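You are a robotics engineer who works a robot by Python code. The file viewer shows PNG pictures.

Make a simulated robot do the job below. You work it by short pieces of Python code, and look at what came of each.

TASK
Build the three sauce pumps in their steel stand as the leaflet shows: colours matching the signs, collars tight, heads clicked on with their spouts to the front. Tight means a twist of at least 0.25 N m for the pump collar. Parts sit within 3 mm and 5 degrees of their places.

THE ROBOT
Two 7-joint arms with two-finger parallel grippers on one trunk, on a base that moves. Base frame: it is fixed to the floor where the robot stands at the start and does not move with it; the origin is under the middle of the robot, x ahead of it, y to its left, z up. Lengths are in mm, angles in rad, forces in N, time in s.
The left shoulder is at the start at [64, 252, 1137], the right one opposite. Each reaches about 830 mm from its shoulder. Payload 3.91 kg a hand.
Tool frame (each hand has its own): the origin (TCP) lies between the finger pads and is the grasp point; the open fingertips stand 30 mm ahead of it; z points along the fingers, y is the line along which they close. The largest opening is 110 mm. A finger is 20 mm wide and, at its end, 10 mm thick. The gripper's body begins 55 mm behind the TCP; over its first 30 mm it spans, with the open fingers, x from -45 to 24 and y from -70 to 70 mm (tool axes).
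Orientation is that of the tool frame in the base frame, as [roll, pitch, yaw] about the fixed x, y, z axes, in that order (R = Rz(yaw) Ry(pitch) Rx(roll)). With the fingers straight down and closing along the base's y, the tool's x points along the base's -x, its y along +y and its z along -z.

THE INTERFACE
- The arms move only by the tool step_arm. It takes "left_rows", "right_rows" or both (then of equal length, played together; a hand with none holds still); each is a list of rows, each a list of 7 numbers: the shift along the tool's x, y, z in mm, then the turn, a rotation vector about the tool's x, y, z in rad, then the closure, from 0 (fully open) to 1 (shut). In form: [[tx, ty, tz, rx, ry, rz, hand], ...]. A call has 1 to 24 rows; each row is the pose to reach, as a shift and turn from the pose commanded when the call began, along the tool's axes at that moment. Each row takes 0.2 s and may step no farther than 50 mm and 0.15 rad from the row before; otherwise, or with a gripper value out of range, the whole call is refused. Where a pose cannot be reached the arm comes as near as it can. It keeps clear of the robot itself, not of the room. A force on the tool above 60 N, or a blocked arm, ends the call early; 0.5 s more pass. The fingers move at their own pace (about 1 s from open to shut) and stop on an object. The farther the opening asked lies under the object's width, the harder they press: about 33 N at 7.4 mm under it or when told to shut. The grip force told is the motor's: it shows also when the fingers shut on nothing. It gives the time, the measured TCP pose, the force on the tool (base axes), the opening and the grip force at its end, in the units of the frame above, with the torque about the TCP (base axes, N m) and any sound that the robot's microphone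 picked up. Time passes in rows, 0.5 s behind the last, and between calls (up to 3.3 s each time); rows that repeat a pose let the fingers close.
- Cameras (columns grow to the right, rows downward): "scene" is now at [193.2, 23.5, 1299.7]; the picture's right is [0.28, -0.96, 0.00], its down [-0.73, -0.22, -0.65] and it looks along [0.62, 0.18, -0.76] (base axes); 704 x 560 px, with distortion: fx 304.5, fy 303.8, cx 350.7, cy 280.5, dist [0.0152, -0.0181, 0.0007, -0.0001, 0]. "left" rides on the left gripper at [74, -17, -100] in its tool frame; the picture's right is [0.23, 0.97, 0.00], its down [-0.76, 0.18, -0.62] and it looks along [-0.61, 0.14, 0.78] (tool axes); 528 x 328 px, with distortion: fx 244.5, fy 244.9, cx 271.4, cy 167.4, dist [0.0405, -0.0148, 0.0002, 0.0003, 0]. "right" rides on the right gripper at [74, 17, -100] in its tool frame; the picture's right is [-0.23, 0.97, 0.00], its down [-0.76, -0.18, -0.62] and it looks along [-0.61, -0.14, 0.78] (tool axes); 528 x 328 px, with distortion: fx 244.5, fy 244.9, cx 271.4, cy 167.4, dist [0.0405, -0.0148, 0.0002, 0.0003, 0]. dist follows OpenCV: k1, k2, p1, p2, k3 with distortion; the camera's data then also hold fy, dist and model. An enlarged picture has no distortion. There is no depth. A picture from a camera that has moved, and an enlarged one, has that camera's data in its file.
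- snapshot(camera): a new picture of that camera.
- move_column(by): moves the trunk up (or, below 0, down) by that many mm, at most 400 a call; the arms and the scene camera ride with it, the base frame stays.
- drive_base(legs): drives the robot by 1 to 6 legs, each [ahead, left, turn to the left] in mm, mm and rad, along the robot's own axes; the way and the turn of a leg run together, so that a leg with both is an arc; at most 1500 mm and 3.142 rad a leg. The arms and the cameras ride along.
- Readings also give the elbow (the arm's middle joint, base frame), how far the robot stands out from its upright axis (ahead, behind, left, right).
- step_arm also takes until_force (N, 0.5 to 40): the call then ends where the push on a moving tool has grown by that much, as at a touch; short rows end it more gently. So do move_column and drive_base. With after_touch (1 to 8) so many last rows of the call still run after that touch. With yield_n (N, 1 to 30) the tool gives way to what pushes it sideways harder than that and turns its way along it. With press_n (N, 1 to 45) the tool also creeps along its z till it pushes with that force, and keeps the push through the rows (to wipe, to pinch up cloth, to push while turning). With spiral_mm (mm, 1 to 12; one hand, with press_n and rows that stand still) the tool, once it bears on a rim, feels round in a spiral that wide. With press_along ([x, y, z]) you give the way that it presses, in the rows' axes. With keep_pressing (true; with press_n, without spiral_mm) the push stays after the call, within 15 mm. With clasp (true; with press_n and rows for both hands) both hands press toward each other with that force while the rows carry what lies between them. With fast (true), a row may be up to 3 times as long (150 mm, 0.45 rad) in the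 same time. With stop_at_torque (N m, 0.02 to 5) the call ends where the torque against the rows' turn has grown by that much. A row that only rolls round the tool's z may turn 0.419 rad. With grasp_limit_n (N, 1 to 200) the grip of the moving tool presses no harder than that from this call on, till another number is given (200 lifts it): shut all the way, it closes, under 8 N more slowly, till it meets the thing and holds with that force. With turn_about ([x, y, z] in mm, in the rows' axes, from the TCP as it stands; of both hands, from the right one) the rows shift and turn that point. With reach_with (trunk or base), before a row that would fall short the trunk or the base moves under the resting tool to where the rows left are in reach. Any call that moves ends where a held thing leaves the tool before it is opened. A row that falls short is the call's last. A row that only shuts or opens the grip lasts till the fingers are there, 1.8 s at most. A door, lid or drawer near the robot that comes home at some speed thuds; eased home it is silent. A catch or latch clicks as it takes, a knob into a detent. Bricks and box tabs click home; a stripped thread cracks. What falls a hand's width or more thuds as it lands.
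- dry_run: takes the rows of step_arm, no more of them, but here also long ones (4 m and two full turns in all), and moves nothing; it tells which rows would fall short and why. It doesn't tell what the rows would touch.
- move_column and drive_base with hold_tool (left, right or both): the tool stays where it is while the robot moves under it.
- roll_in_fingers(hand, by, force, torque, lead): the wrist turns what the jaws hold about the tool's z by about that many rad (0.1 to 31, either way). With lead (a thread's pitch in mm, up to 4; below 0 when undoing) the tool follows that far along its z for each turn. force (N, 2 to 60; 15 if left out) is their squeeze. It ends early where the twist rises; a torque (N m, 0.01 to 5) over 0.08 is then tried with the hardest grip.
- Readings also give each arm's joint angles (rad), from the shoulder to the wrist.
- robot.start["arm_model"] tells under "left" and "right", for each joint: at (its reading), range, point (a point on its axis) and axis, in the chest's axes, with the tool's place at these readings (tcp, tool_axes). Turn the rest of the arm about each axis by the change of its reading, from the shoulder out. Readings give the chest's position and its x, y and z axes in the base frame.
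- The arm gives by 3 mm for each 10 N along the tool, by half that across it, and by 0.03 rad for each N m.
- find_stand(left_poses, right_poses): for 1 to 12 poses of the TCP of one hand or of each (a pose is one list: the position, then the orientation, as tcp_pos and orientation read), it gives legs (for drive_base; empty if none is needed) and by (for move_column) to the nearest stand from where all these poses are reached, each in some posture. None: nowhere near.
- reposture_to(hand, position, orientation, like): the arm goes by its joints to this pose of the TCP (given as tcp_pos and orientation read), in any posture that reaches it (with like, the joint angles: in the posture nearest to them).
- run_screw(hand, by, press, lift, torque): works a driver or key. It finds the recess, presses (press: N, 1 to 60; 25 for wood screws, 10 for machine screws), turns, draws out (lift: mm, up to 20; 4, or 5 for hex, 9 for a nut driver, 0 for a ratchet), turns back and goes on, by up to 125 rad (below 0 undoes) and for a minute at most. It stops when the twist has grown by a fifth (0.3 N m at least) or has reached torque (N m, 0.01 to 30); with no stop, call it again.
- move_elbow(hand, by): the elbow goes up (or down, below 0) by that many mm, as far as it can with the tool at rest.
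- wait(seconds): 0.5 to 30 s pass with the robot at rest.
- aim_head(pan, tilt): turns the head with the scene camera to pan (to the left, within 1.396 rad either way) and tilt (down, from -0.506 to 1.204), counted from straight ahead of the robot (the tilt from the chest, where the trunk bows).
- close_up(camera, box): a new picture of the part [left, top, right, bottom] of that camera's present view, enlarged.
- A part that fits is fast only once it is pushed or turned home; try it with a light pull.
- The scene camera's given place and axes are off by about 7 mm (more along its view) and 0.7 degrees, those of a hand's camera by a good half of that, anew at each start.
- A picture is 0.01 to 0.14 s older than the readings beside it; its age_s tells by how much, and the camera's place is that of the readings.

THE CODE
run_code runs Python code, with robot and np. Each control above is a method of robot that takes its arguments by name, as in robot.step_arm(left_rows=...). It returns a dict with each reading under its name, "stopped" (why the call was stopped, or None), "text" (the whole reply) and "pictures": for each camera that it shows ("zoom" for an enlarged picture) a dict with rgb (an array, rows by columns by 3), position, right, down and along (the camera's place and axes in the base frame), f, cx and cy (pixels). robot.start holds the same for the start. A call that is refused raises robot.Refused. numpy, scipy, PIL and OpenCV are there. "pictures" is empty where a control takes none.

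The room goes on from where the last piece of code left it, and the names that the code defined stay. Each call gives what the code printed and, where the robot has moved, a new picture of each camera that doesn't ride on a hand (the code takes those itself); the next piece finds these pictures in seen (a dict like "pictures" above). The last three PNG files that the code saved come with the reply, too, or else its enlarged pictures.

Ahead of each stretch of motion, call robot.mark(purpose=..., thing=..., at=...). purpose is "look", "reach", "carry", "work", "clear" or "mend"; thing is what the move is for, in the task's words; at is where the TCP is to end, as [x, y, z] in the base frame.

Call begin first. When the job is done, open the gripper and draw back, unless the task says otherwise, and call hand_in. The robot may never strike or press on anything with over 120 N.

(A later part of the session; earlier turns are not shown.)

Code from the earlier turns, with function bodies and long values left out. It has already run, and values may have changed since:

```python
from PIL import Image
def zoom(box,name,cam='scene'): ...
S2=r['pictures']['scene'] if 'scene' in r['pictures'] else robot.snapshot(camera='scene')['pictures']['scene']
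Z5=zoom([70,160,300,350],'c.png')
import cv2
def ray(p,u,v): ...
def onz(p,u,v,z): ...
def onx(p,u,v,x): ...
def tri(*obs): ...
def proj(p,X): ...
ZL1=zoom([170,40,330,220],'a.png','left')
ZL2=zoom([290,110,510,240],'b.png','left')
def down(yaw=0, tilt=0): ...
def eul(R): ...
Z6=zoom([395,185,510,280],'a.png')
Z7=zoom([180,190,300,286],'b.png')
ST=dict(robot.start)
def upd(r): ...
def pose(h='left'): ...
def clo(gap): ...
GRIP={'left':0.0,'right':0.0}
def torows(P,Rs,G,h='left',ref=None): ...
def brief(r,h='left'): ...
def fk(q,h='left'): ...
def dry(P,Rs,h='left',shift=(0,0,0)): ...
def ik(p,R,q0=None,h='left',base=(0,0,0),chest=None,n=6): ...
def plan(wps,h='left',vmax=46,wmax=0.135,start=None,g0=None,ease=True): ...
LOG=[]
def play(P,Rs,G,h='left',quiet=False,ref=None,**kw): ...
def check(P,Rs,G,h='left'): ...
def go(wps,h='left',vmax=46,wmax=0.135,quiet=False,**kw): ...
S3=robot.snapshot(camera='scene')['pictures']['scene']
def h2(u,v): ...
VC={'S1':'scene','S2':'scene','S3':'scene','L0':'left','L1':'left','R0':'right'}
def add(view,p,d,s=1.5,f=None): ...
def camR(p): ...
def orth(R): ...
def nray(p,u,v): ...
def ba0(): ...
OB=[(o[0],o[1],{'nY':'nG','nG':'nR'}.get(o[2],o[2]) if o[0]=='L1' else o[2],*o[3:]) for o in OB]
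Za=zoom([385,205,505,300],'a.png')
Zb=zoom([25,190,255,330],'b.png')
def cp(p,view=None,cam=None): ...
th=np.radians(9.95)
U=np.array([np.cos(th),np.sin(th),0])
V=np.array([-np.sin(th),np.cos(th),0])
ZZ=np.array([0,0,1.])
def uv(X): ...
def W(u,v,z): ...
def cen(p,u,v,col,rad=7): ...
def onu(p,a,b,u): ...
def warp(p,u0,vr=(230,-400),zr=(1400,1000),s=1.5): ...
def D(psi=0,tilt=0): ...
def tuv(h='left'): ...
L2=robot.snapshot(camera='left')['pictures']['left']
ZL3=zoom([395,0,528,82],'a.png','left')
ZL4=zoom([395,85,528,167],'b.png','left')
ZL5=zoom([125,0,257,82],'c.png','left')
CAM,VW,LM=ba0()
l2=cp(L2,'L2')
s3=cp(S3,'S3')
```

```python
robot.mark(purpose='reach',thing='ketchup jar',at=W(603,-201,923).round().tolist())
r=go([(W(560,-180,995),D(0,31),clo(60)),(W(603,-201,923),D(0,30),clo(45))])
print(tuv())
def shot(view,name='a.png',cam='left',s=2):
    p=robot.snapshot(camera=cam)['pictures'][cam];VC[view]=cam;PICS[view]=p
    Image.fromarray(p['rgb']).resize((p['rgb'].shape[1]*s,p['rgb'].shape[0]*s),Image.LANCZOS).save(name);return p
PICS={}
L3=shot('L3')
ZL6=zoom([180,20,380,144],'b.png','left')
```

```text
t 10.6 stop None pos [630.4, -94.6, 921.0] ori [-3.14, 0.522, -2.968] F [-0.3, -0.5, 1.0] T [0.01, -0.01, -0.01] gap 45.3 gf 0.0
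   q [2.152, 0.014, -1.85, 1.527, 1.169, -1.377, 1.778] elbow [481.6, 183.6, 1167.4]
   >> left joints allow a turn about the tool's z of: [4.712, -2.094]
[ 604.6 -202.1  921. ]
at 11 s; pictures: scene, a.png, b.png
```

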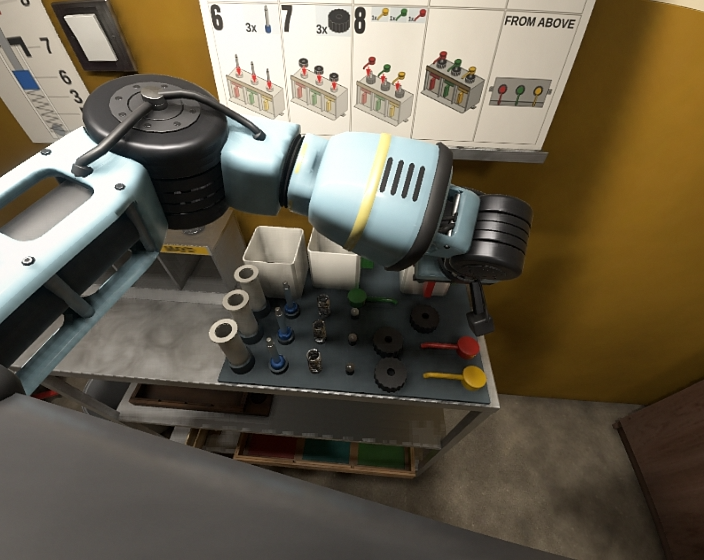

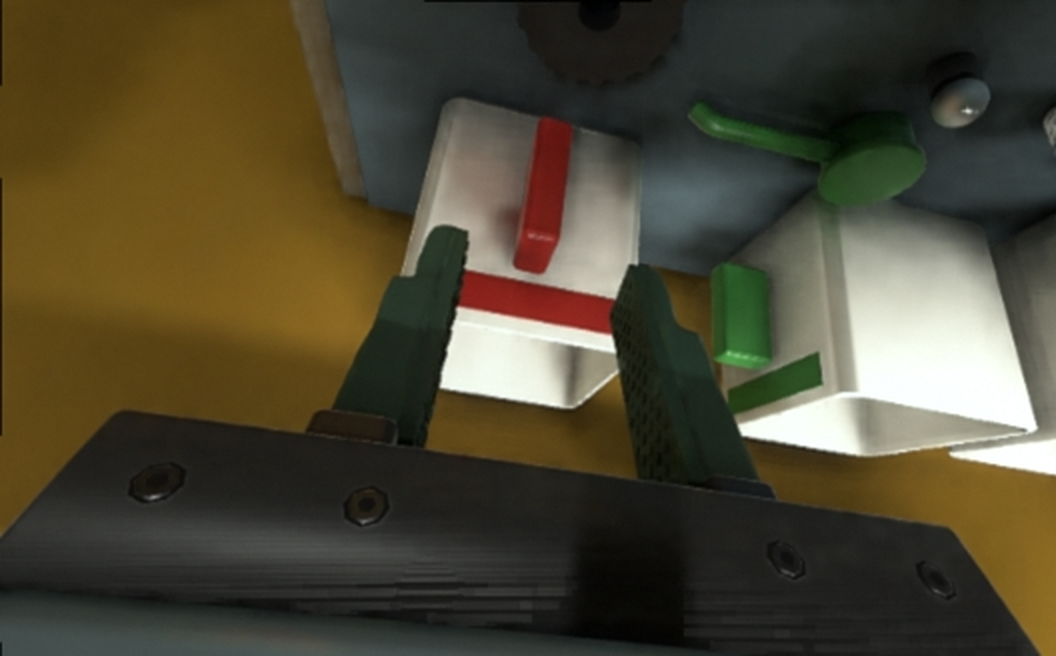

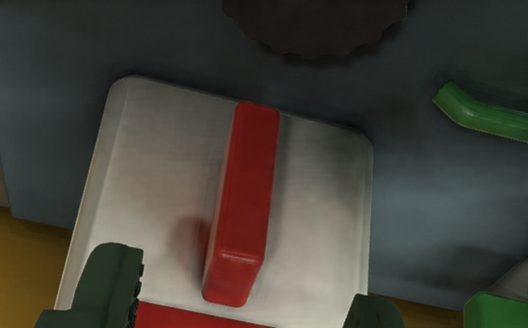

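```python
add('L3',ZL6,dict(rhTF=(240,258)),1.5);add('S2',Z6,dict(rhTF=(385,405)));add('S3',Za,dict(rhTF=(279,444)))
add('L3',L3,dict(hG=(872,170),ball2=(960,102),col2=(599,12)),1.5,h2)
CAM,VW,LM=ba0()
for k in ('rhTF','hG','ball2','col2','nY','nR','rbTL','rbTR'): print(k,uv(LM[k]))
z=cp(ZL6,'L3');l3=cp(L3,'L3')
print('handle bottom',uv(onu(z,258,104,631)),'top wall',uv(onu(z,224,304,658)),'jar bottom',uv(onu(z,200,92,658)),uv(onu(z,330,121,658)))
print('rim',uv(onu(l3,*h2(540,334),658)),'tcp',tuv())
s3=cp(robot.snapshot(camera='scene')['pictures']['scene'],'S3')
print('switch',[uv(onu(s3,a,b,775)) for a,b in [(53,2),(117,3),(135,72),(82,70)]])
```

```text
cost 39.21544227427559 364
[[ 4.4580e-01  2.4478e+00 -3.7324e+00 -2.6000e-03  1.0900e-02 -4.0000e-03]
 [-1.8170e-01 -2.3445e+00  2.0821e+00  3.9000e-03 -2.3000e-03 -7.0000e-04]
 [ 1.0972e+00  6.3830e-01 -8.7870e-01 -9.0000e-04  2.3000e-03  9.0000e-04]]
rhTF [ 635.6 -201.3  873.1]
hG [635.5 -64.1 808.2]
ball2 [599.3 -61.1 804.7]
col2 [ 597.7 -197.2  811.1]
nY [695.7 254.1 927. ]
nR [695.4 466.3 927. ]
rbTL [ 662.1 -165.8  893.4]
rbTR [ 659.4 -236.8  895.8]
handle bottom [ 631.  -202.6  824.7] top wall [ 658.  -201.4  874.7] jar bottom [ 658.  -219.4  797.7] [ 658.  -174.2  796.4]
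rim [ 658.  -194.4  899.6] tcp [ 604.6 -202.1  921. ]
switch [array([ 775. ,  364.1, 1235.9]), array([ 775. ,  271.3, 1230.4]), array([ 775. ,  287.6, 1148.5]), array([ 775. ,  372.1, 1150.8])]
at 11 s; pictures: none, as the robot has not moved
```

```python
def hold(g,h='left',n=1,**kw):
    r=upd(robot.step_arm(**{h+'_rows':[[0,0,0,0,0,0,g]]*n},**kw));GRIP[h]=g;LOG.append(r);brief(r,h);return r
robot.mark(purpose='reach',thing='ketchup jar',at=W(631,-201.5,872).round().tolist())
r=go([(W(631,-201.5,872),D(0,30),clo(32))],vmax=25)
r=hold(1.0)
print(tuv());L4=shot('L4')
```

```text
t 11.8 stop None pos [655.7, -87.2, 872.2] ori [-3.141, 0.522, -2.967] F [0.5, -0.7, 0.8] T [0.0, 0.01, 0.0] gap 32.2 gf 0.0
   q [2.066, -0.005, -1.913, 1.403, 1.114, -1.281, 1.735] elbow [478.5, 176.8, 1139.2]
   >> left joints allow a turn about the tool's z of: [4.712, -2.094]
t 12.5 stop None pos [655.6, -87.5, 872.2] ori [-3.138, 0.522, -2.968] F [-0.4, -0.5, -0.3] T [-0.05, -0.01, -0.02] gap 13.8 gf 33.2
   q [2.066, -0.005, -1.913, 1.405, 1.112, -1.279, 1.737] elbow [478.2, 178.5, 1137.1]
   >> left joints allow a turn about the tool's z of: [4.712, -2.094]
[ 630.6 -199.5  872.2]
at 13 s; pictures: scene, a.png
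```

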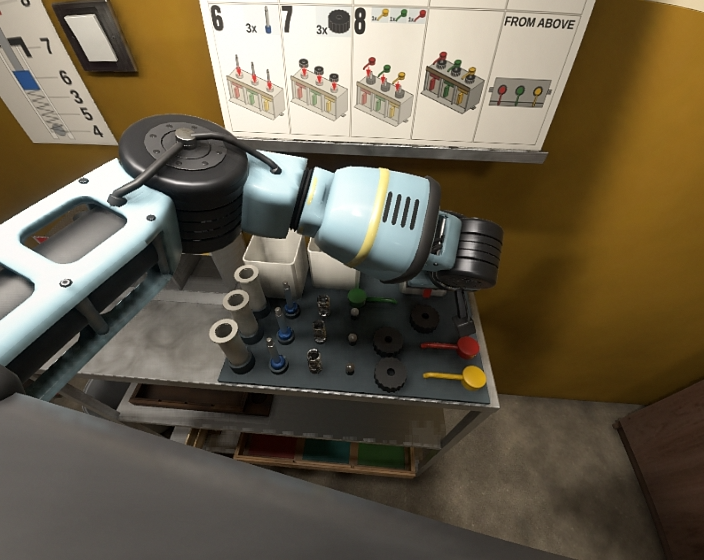

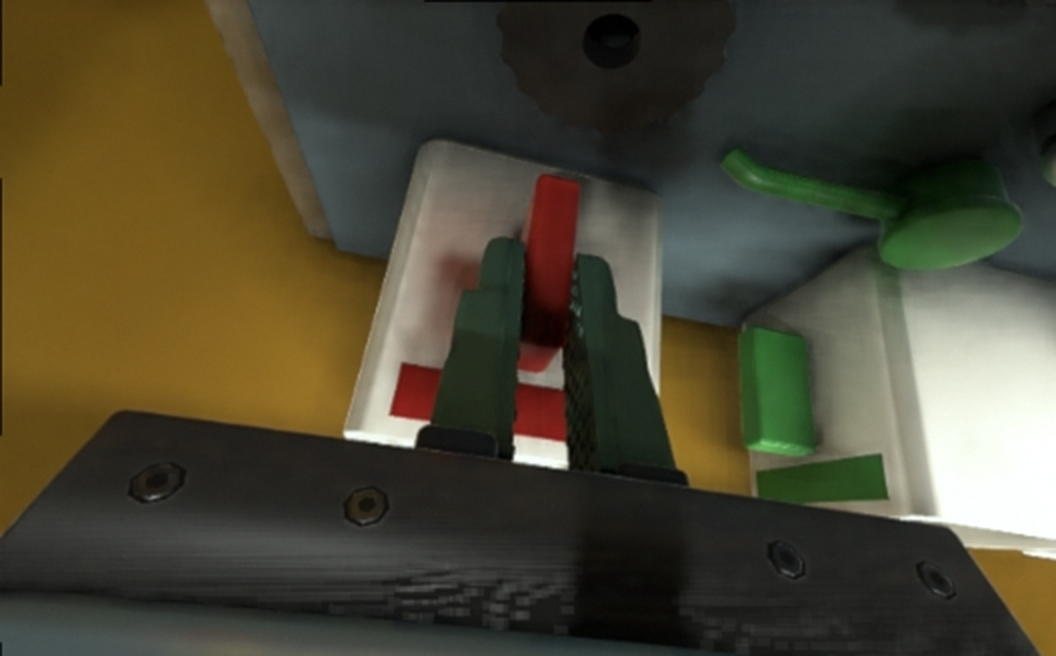

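```python
ZL7=zoom([170,50,370,174],'c.png','left')
robot.mark(purpose='carry',thing='ketchup jar',at=W(545,-120,1015).round().tolist())
r=go([(W(629,-200,915),),(W(590,-185,985),),(W(545,-120,1015),)],vmax=40)
print(tuv());L5=shot('L5')
```

```text
t 14.4 stop None pos [558.7, -24.3, 1016.9] ori [3.14, 0.519, -2.967] F [-0.7, 0.2, -2.3] T [-0.02, 0.11, 0.02] gap 13.8 gf 33.3
   q [2.339, 0.258, -1.735, 1.963, 1.314, -1.538, 1.89] elbow [465.1, 263.5, 1229.3]
   >> left joints allow a turn about the tool's z of: [4.887, -1.222]
[ 546.1 -120.5 1016.9]
at 14 s; pictures: scene, c.png, a.png
```

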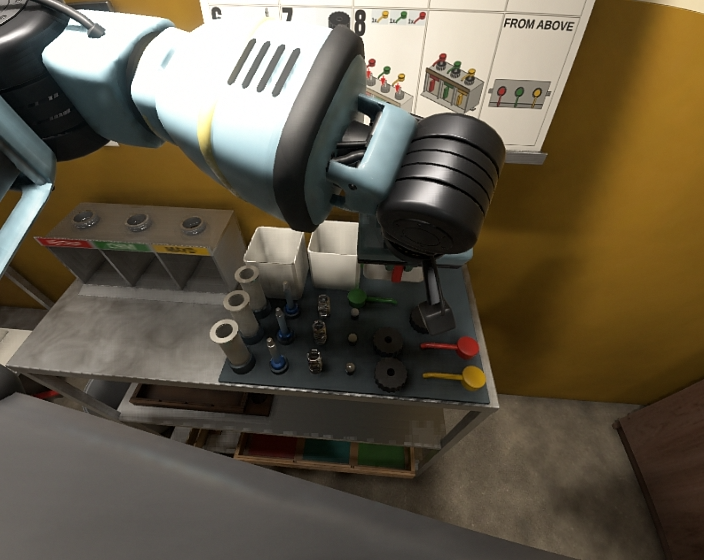

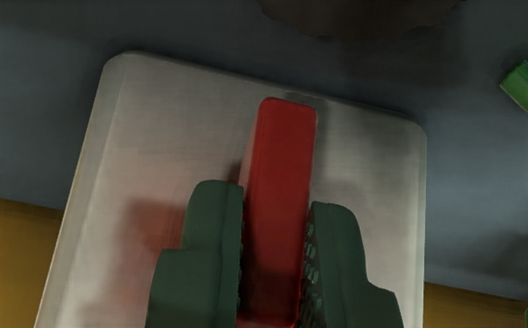

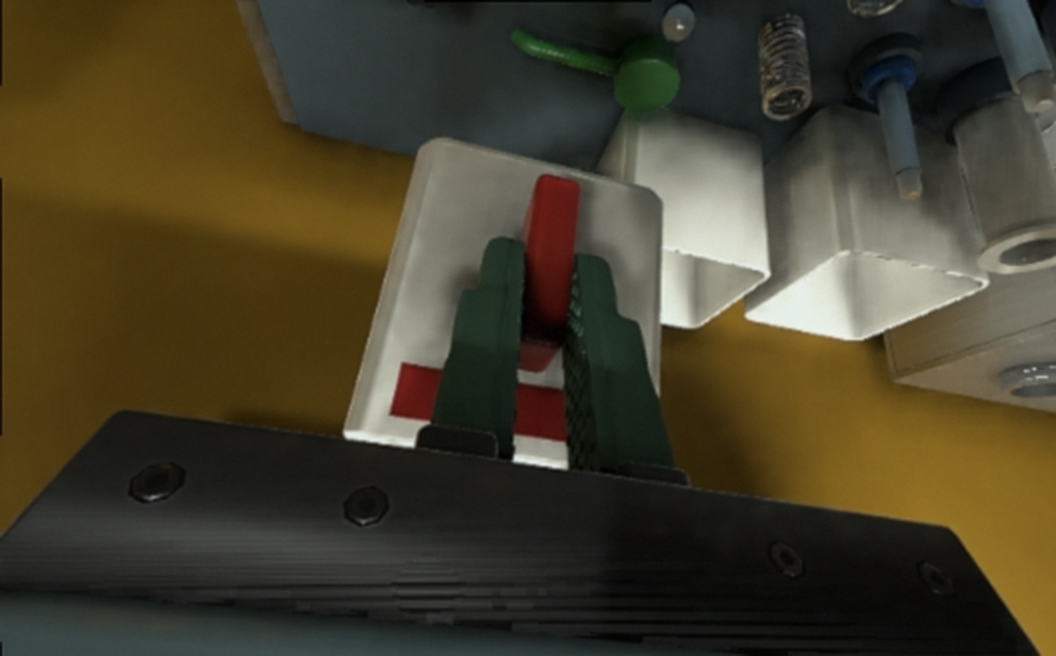

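```python
robot.mark(purpose='carry',thing='ketchup jar',at=W(500,465,884).round().tolist())
r=go([(W(505,120,1018),),(W(495,280,1000),),(W(492,420,925),),(W(500,465,884),D(0,30.4))])
print(tuv());L6=shot('L6')
S4=shot('S4','b.png','scene',1)
Zd=zoom([20,195,200,339],'b.png')
```

```text
Traceback (most recent call last):
  File "code29", line 3, in <module>
    r=go([(W(505,120,1018),),(W(495,280,1000),),(W(492,420,925),),(W(500,465,884),D(0,30.4))])
  File "code13", line 39, in go
    if 'every row is in reach' not in c: raise RuntimeError(c)
                                         ^^^^^^^^^^^^^^^^^^^^^
RuntimeError: left hand would fall short: row 6, 7, 8, 9, 10, 11, 12, 13, 14, 15 (row 6: joint 4 at its end (1 is at the shoulder); short by 42.0 mm and 0.0 rad; another posture of the arm reaches the last pose; with reach_with the robot looks for a place from which the rows are in reach)
at 14 s; pictures: scene
```

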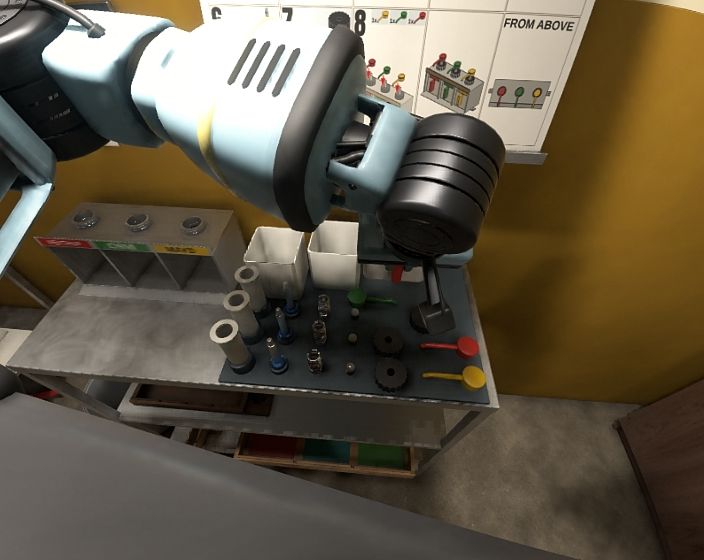

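```python
for q4 in (2.513,2.45,2.4,0.5,0.3,0.04):
    q=np.array(ST['left_joint angles']);q[3]=q4;p,R,pts=fk(q);print(q4,np.linalg.norm(pts[5]-pts[1]))
C=np.array(ST['chest axes']).T;c0=np.array(ST['chest position']);SH=C@np.array([20,252,0])+c0;print(uv(SH))
def wd(p,R): return round(float(np.linalg.norm(np.array(p)-190*R[:,2]-SH)))
wps=[(W(560,20,1030),),(W(565,180,1032),),(W(535,330,1025),),(W(500,430,965),),(W(500,465,884),D(0,30.4))]
P,Rs,G=plan(wps);print([wd(p,R) for p,R in zip(P,Rs)]);print([uv(p).round().tolist() for p in P]);print(check(P,Rs,G))
```

```text
2.513 256.1502675494282
2.45 274.5042367621605
2.4 288.88729721261814
0.5 634.937306932672
0.3 641.7380961056361
0.04 641.0061555439894
[ 180.7  178.7 1137.8]
[391, 366, 343, 325, 310, 301, 296, 295, 295, 300, 309, 317, 330, 349, 368, 374]
[[549.0, -96.0, 1020.0], [554.0, -52.0, 1025.0], [558.0, -7.0, 1029.0], [561.0, 38.0, 1030.0], [564.0, 82.0, 1031.0], [566.0, 127.0, 1032.0], [565.0, 172.0, 1032.0], [562.0, 217.0, 1032.0], [553.0, 261.0, 1030.0], [542.0, 304.0, 1027.0], [530.0, 347.0, 1022.0], [514.0, 385.0, 1004.0], [502.0, 419.0, 977.0], [499.0, 445.0, 941.0], [500.0, 461.0, 899.0], [500.0, 465.0, 884.0]]
every row is in reach
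at 14 s; pictures: scene
```

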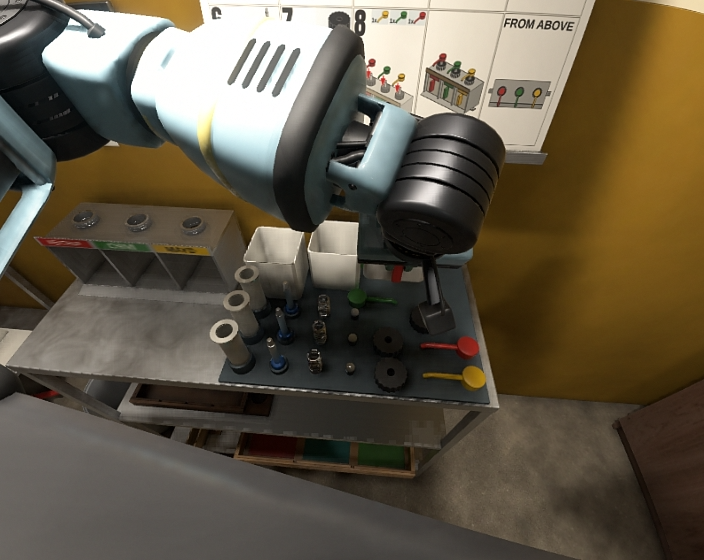

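```python
robot.mark(purpose='carry',thing='ketchup jar',at=W(500,465,884).round().tolist())
wps=[(W(555,20,1030),),(W(555,170,1032),),(W(502,340,1028),),(W(496,430,965),),(W(500,465,884),D(0,30.4))]
P,Rs,G=plan(wps);print([wd(p,R) for p,R in zip(P,Rs)])
r=go(wps)
print(tuv());L6=shot('L6')
S4=shot('S4','b.png','scene',1)
Zd=zoom([20,195,200,339],'b.png')
```

```text
[391, 364, 340, 319, 304, 293, 286, 278, 272, 273, 286, 306, 326, 348, 368, 374]
t 18.0 stop None pos [410.9, 542.8, 883.3] ori [-3.141, 0.528, -2.971] F [-0.3, -1.1, -2.0] T [-0.02, 0.14, 0.0] gap 13.8 gf 33.3
   q [2.484, 2.149, -2.096, 2.089, 1.194, -1.047, 0.201] elbow [10.2, 498.8, 1056.2]
   >> left joints allow a turn about the tool's z of: [3.316, -2.967]
[498.5 463.6 883.3]
at 18 s; pictures: scene, a.png, b.png
```

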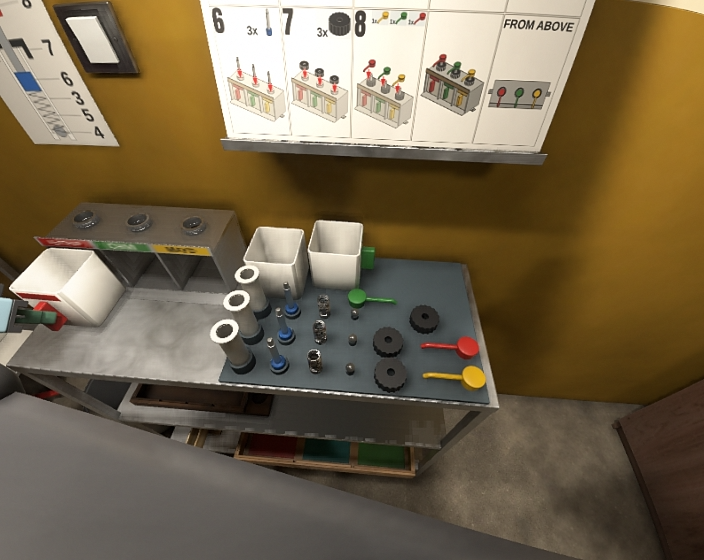

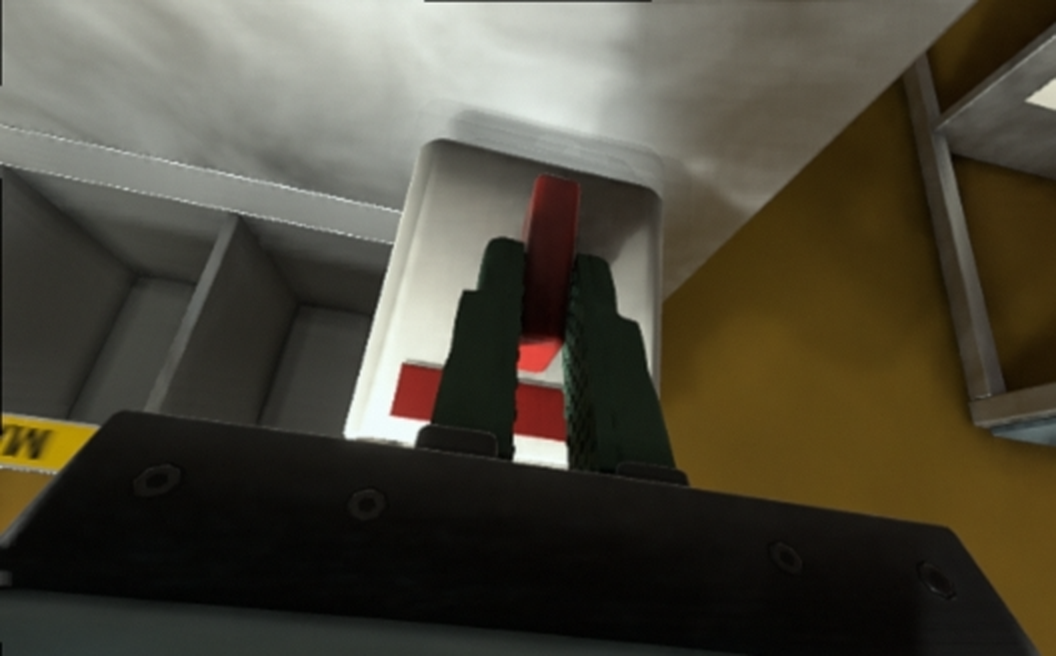

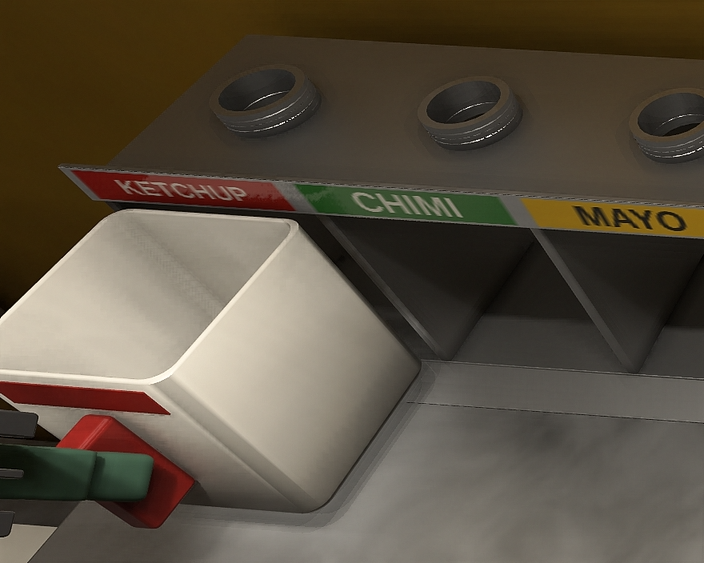

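```python
ZL8=zoom([0,55,205,182],'a.png','left');ZL9=zoom([0,165,132,247],'b.png','left');Ze=zoom([60,225,170,313],'c.png')
```

```text
at 18 s; pictures: a.png, b.png, c.png
```

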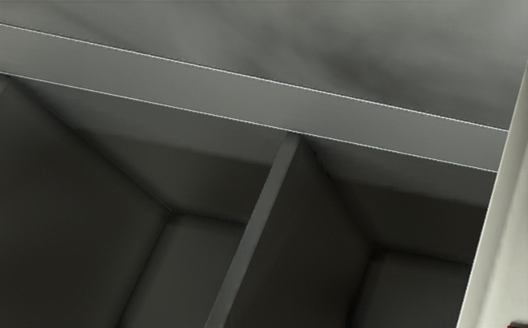

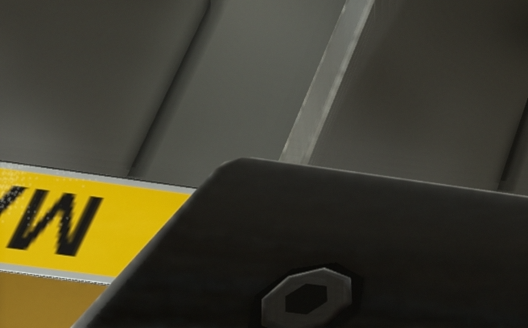

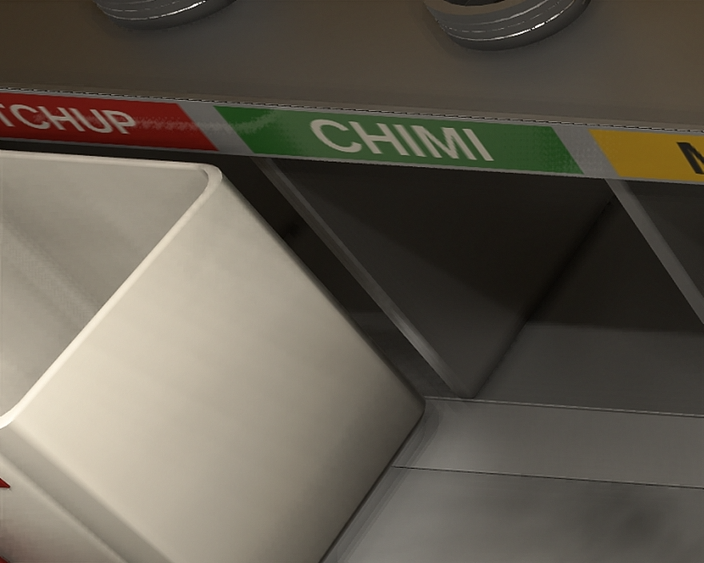

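```python
add('L6',ZL8,dict(floorD2=(294,132)),1.0);add('S3',Zd,dict(floorD2=(633,372),floorD1=(446,360),nR=(258,90),nG=(464,99)),1.2);add('S2',Z7,dict(floorD2=(233,446)),1.2);add('S2',Z5,dict(floorD1=(322,305)),1.2)
add('L6',ZL9,dict(M1=(101,197)),1.5);add('L2',ZL4,dict(M1=(479,83)),1.5);add('S2',Z7,dict(M1=(205,212)),1.5)
CAM,VW,LM=ba0()
for k in ('floorD1','floorD2','floorL','floorR','rampL','rampR','nR','nG','nY','M1','sTR','sBR','matFL'): print(k,uv(LM[k]))
def line_uz(obs):
    # edge along v: intersect rays in the u-z plane
    A=[];b=[]
    for p,x,y in obs:
        o,d=ray(p,x,y);n=np.array([-d[2],d@U]);n/=np.linalg.norm(n);A.append(n);b.append(n@[o@U,o[2]])
    s=np.linalg.lstsq(np.array(A),np.array(b),rcond=None)[0];return s.round(1),(np.array(A)@s-b).round(1)
z8,z9,ze,zd=cp(ZL8,'L6'),cp(ZL9,'L6'),cp(Ze,'S3'),cp(Zd,'S3')
print('sign bottom',line_uz([(z9,100,175),(ze,600,178),(cp(ZL4,'L2'),400,50)]))
print('sign top',line_uz([(z9,60,278),(ze,600,122),(cp(ZL4,'L2'),400,105)]))
print('ramp front',line_uz([(z8,250,76),(ze,550,478),(cp(ZL2,'L0'),300,71)]))
print('floor front',line_uz([(z8,200,113),(ze,550,406),(cp(ZL2,'L0'),340,99)]))
zf=LM['floorD2'][2];print('back floor',uv(onz(z8,210,217,zf)),uv(onz(z8,430,256,zf)),'div edges',uv(onz(z8,288,131,zf)),uv(onz(z8,301,134,zf)))
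def onv(p,a,b,v):
    o,d=ray(p,a,b);return o+d*(v-o@V)/(d@V)
print(tuv())
for v in (415,417,419): print(v,'rim',uv(onv(zd,178,367,v)),uv(onv(zd,294,231,v)),'bottom',uv(onv(zd,335,497,v)),uv(onv(zd,418,377,v)))
```

```text
cost 51.48517654018845 392
[[ 2.0640e-01  2.9450e+00 -4.0485e+00 -2.4000e-03  1.1300e-02 -3.1000e-03]
 [-1.2980e-01 -2.9208e+00  1.6604e+00  3.2000e-03 -2.8000e-03  1.0000e-04]
 [ 9.9710e-01  4.2110e-01 -1.0276e+00 -5.0000e-04  2.0000e-03  1.1000e-03]]
floorD1 [638.9 417.  788. ]
floorD2 [637.7 309.7 788. ]
floorL [638.2 525.4 788. ]
floorR [636.6 198.9 788. ]
rampL [618.  532.9 775.2]
rampR [617.5 201.6 775.2]
nR [696.4 467.7 926.7]
nG [697.  361.2 926.6]
nY [696.1 254.3 926.6]
M1 [634.2 279.  910.2]
sTR [635.1 198.8 926.4]
sBR [637.4 201.7 902. ]
matFL [450.5 161.5 788.5]
sign bottom (array([633.7, 905.9]), array([ 0.,  0., -0.]))
sign top (array([635.2, 927.3]), array([ 0. ,  0.1, -0.1]))
ramp front (array([613.9, 780.9]), array([-0.1,  0.8, -0.7]))
floor front (array([637.8, 787.8]), array([-0.1,  0.4, -0.3]))
back floor [752.7 223.5 788. ] [751.9 344.  788. ] div edges [637.8 307.3 788. ] [638.2 312.3 788. ]
[498.5 463.6 883.3]
415 rim [539.1 415.  907.2] [620.8 415.  907.8] bottom [541.5 415.  799.5] [617.8 415.  799.4]
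417 rim [540.2 417.  905.6] [622.2 417.  906.2] bottom [542.7 417.  797.4] [619.2 417.  797.4]
419 rim [541.4 419.  904. ] [623.7 419.  904.6] bottom [543.8 419.  795.3] [620.7 419.  795.3]
at 18 s; pictures: none, as the robot has not moved
```

```python
za=zoom([480,60,570,130],'a.png');zb=zoom([410,40,500,120],'b.png')
# rectify the from-above panel onto the leaning board
n=np.array([0,0,0.]);o0=W(686,0,1140);e2=np.sin(np.radians(14))*U+np.cos(np.radians(14))*ZZ
vv=np.arange(-195,-305,-0.1);ww=np.arange(70,-5,-0.1);g=np.stack(np.meshgrid(vv,ww),-1)
X=o0+g[...,:1]*V+g[...,1:]*e2;q=proj(cp(za,'S3'),X.reshape(-1,3)).reshape(g.shape).astype(np.float32)
Image.fromarray(cv2.remap(za['rgb'],q[...,0],q[...,1],cv2.INTER_CUBIC)).save('a.png')
```

```text
at 18 s; pictures: b.png, a.png
```

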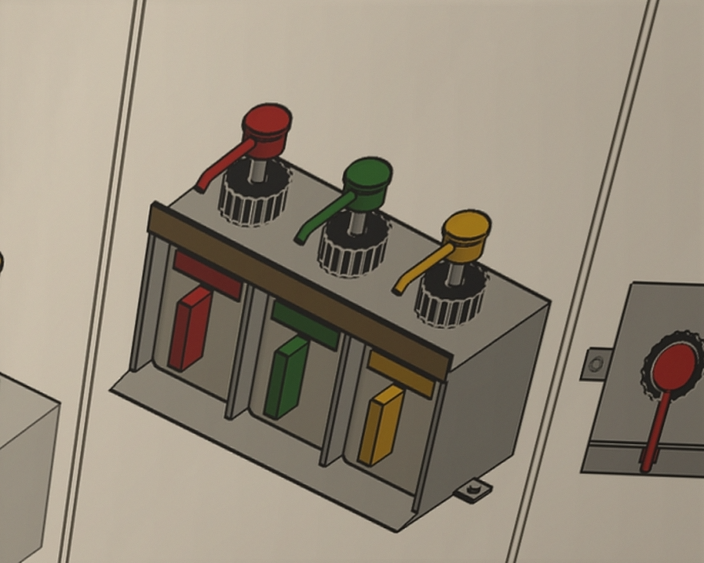

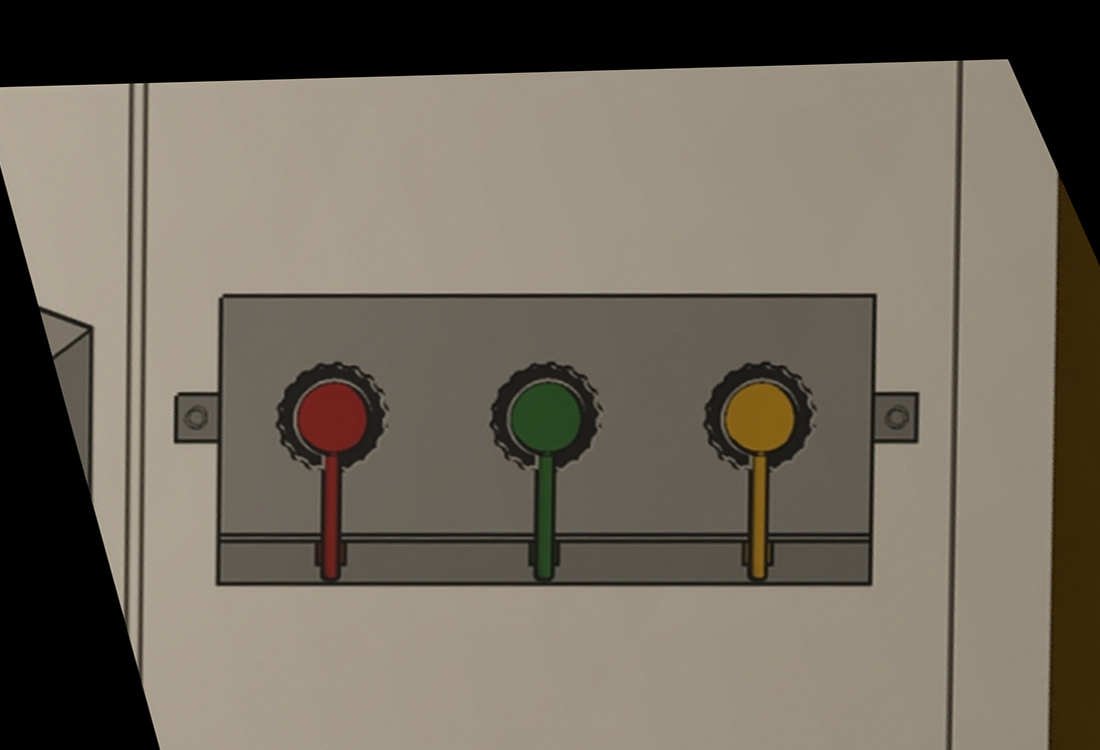

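```python
z8=cp(ZL8,'L6');z7=cp(Z7,'S2')
print(uv(onv(z8,172,213,204)),uv(onv(z8,378,248,312.3)),uv(onv(z8,135,290,204)),uv(onv(z8,358,300,312.3)))
print(line_uz([(z8,210,217),(z7,400,255)]),uv(onv(z7,329,251,307.3)))
zd=cp(Zd,'S3');print('handle',[uv(onv(zd,a,b,456.6)) for a,b in [(108,418),(193,483),(158,527)]],'front/back',uv(onv(zd,165,378,417)),uv(onv(zd,303,222,417)))
def enh(p,name,g=0.5,box=None,s=1):
    im=p['rgb'].astype(float)
    if box: im=im[box[1]:box[3],box[0]:box[2]]
    lo,hi=np.percentile(im,[0.5,97]);im=(((im-lo)/(hi-lo)).clip(0,1)**g*255).astype(np.uint8)
    Image.fromarray(im).resize((im.shape[1]*s,im.shape[0]*s),Image.LANCZOS).save(name)
zz=zoom([25,120,157,202],'a.png','left');enh(zz,'a.png',0.8,s=2);enh(Z7,'b.png',0.6,[200,150,600,480],2)
```

```text
[753.3 204.  789.5] [759.  312.3 786.2] [753.2 204.  836.3] [755.2 312.3 820.7]
(array([750.8, 788.8]), array([ 0., -0.])) [750.  307.3 789.5]
handle [array([526.8, 456.6, 882.5]), array([527.1, 456.6, 829.7]), array([503.1, 456.6, 829.8])] front/back [533.3 417.  906.8] [628.8 417.  905.7]
at 18 s; pictures: a.png, b.png
```

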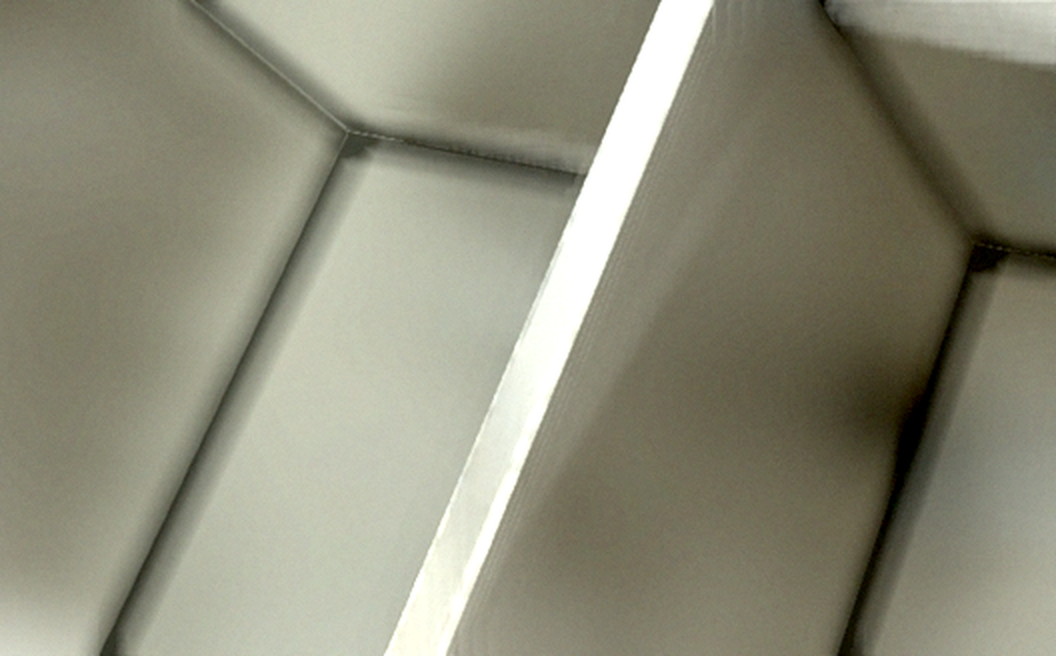

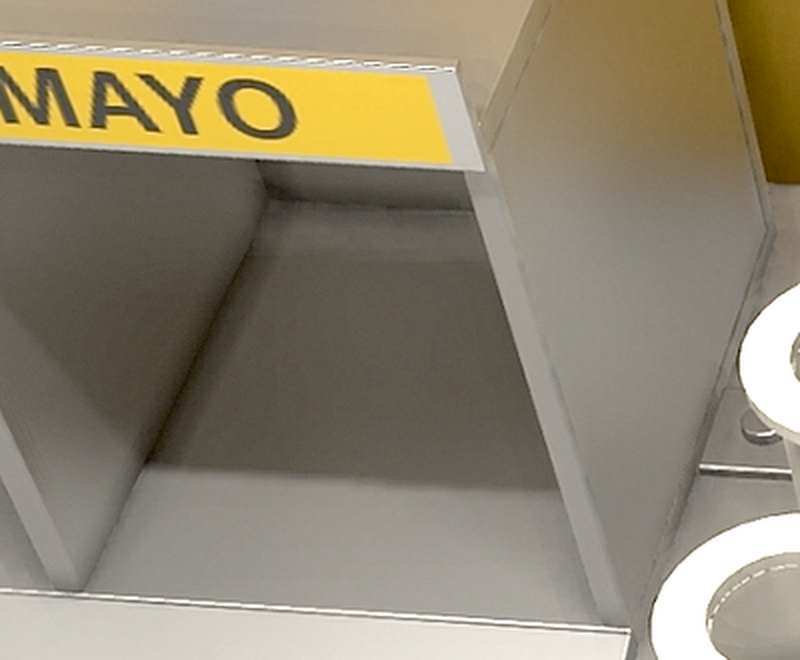

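```python
def ortho(p,u0,u1,v0,v1,z,s=5):
    uu=np.arange(u1,u0,-1/s);vv=np.arange(v1,v0,-1/s);g=np.stack(np.meshgrid(vv,uu),-1)
    X=g[...,1:]*U+g[...,:1]*V+z*ZZ;q=proj(p,X.reshape(-1,3)).reshape(g.shape).astype(np.float32)
    im=cv2.remap(p['rgb'],q[...,0],q[...,1],cv2.INTER_CUBIC).copy()
    for u in np.arange(np.ceil(u0/10)*10,u1,10):
        y=int((u1-u)*s);cv2.line(im,(0,y),(12,y),(255,0,0));cv2.putText(im,str(int(u)),(14,y+4),0,0.35,(255,60,60))
    for v in np.arange(np.ceil(v0/10)*10,v1,10):
        x=int((v1-v)*s);cv2.line(im,(x,0),(x,12),(255,0,0));cv2.putText(im,str(int(v)),(x-10,22),0,0.35,(255,60,60))
    return im
Zf=zoom([235,205,385,305],'c.png')
a=ortho(cp(Zf,'S3'),610,775,-100,160,897,4);b=ortho(cp(ZL1,'L0'),610,775,-100,160,897,4)
Image.fromarray(a).save('a.png');Image.fromarray(b).save('b.png')
```

```text
at 18 s; pictures: c.png, a.png, b.png
```

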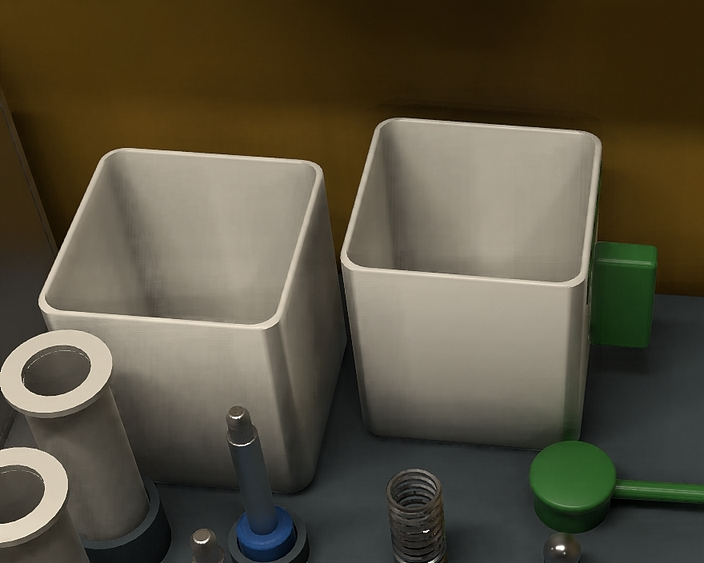

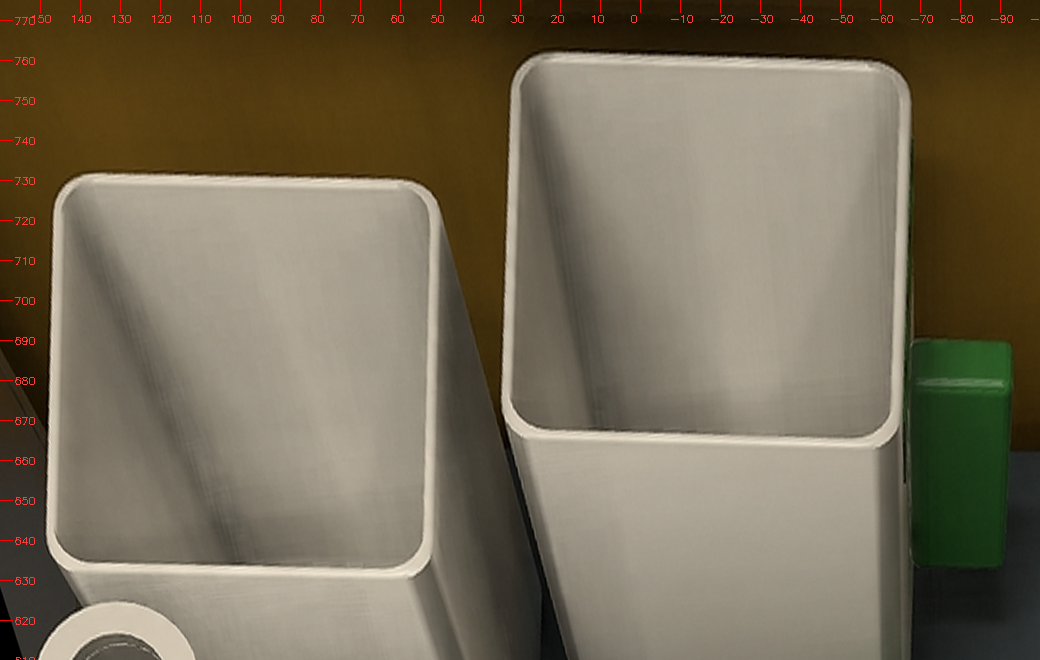

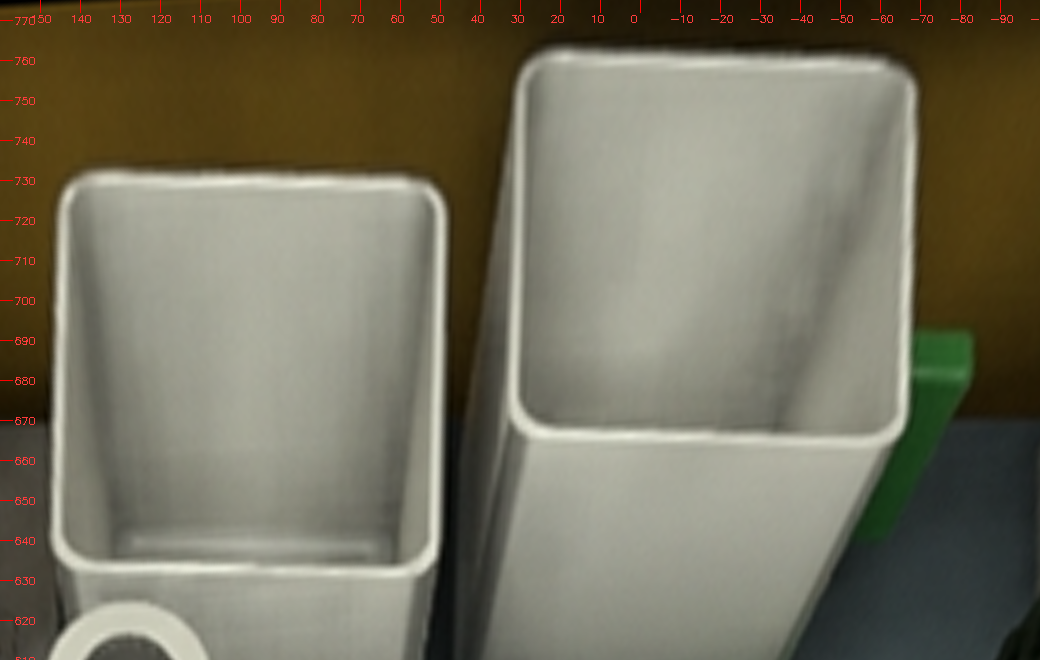

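```python
OB=[(('S4',)+o[1:]) if o[1] is Zd else o for o in OB]
robot.mark(purpose='carry',thing='ketchup jar',at=W(623,468.3,876).round().tolist())
r=go([(W(503,468.3,876),D(0,30.4)),(W(560,468.3,876),),(W(629,468.3,876),)],vmax=12,until_force=6)
print(tuv());L7=shot('L7');Zg=zoom([20,195,200,339],'b.png')
```

```text
t 19.5 stop stopped in row 3 (left hand): the force on the tool changed by as much as was asked; the commanded pose now lies on the row's line, as far along as the tool got pos [419.4, 552.3, 874.8] ori [-3.137, 0.526, -2.972] F [-1.5, 0.3, -1.3] T [-0.07, 0.28, -0.08] gap 13.8 gf 32.9
   q [2.478, 2.11, -2.122, 2.04, 1.203, -1.011, 0.197] elbow [17.3, 504.2, 1057.6]
   >> left joints allow a turn about the tool's z of: [3.316, -2.967] | stopped in row 3 (left hand): the force on the tool changed by as much as was asked; the commanded pose now lies on the row's line, as far along as the tool got
[508.5 471.5 874.8]
at 19 s; pictures: scene, a.png, b.png
```

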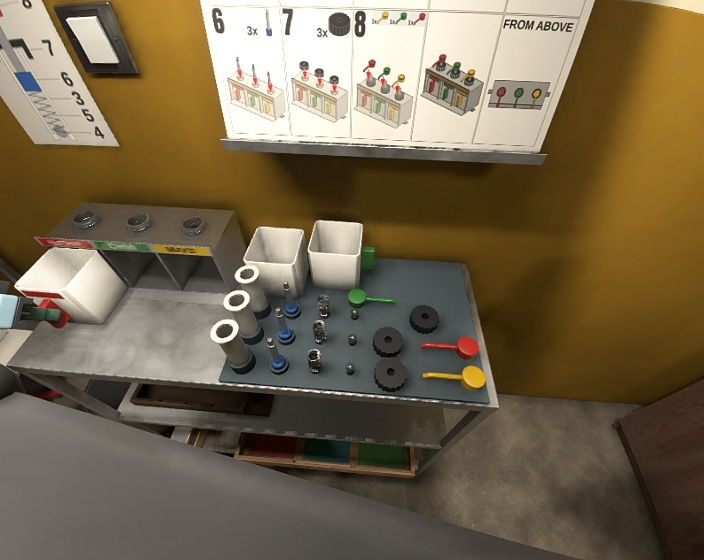

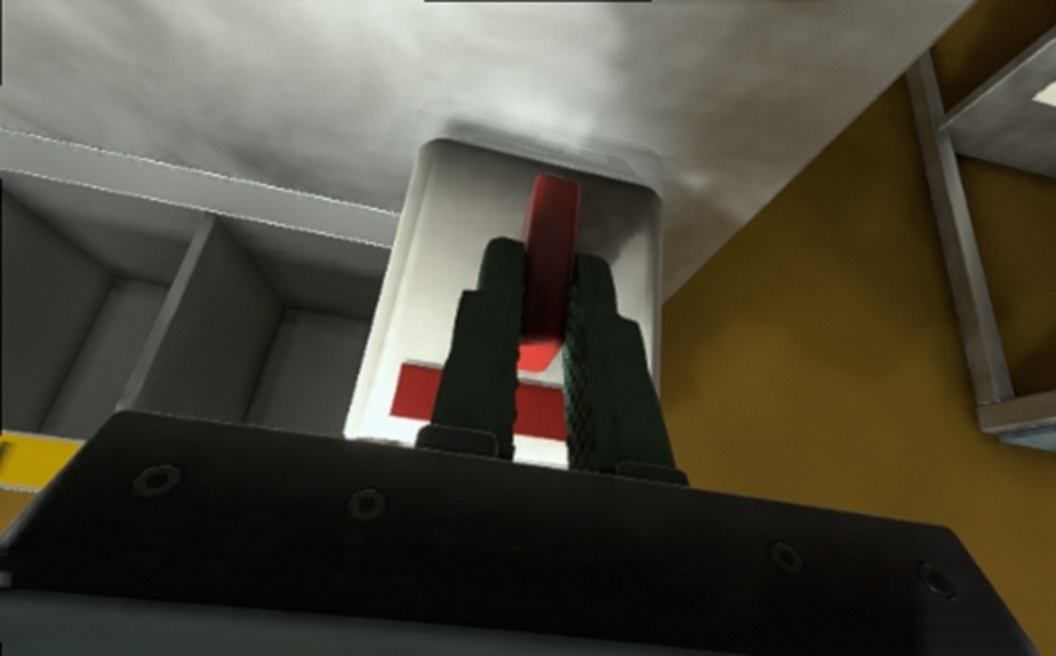

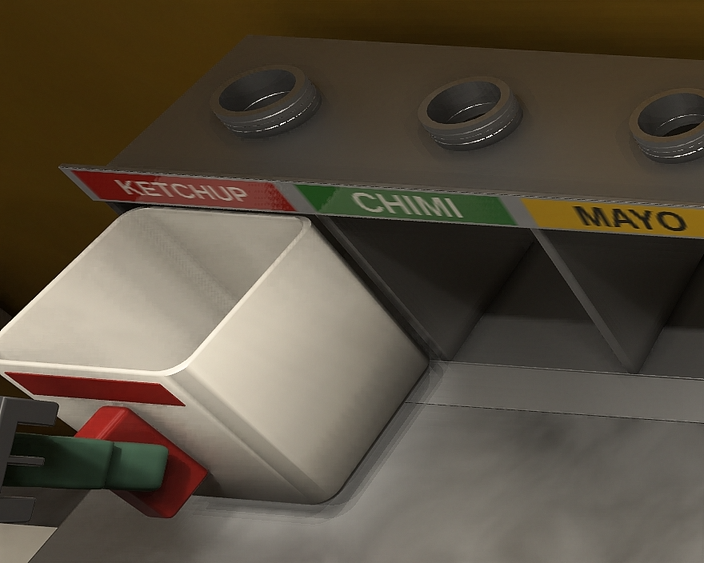

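```python
Zh=zoom([95,255,165,311],'a.png');enh(Zh,'a.png',0.8)
ZL10=zoom([0,55,205,182],'b.png','left')
Zi=zoom([45,225,135,297],'c.png');enh(Zi,'c.png',0.7)
```

```text
at 19 s; pictures: a.png, b.png, c.png
```

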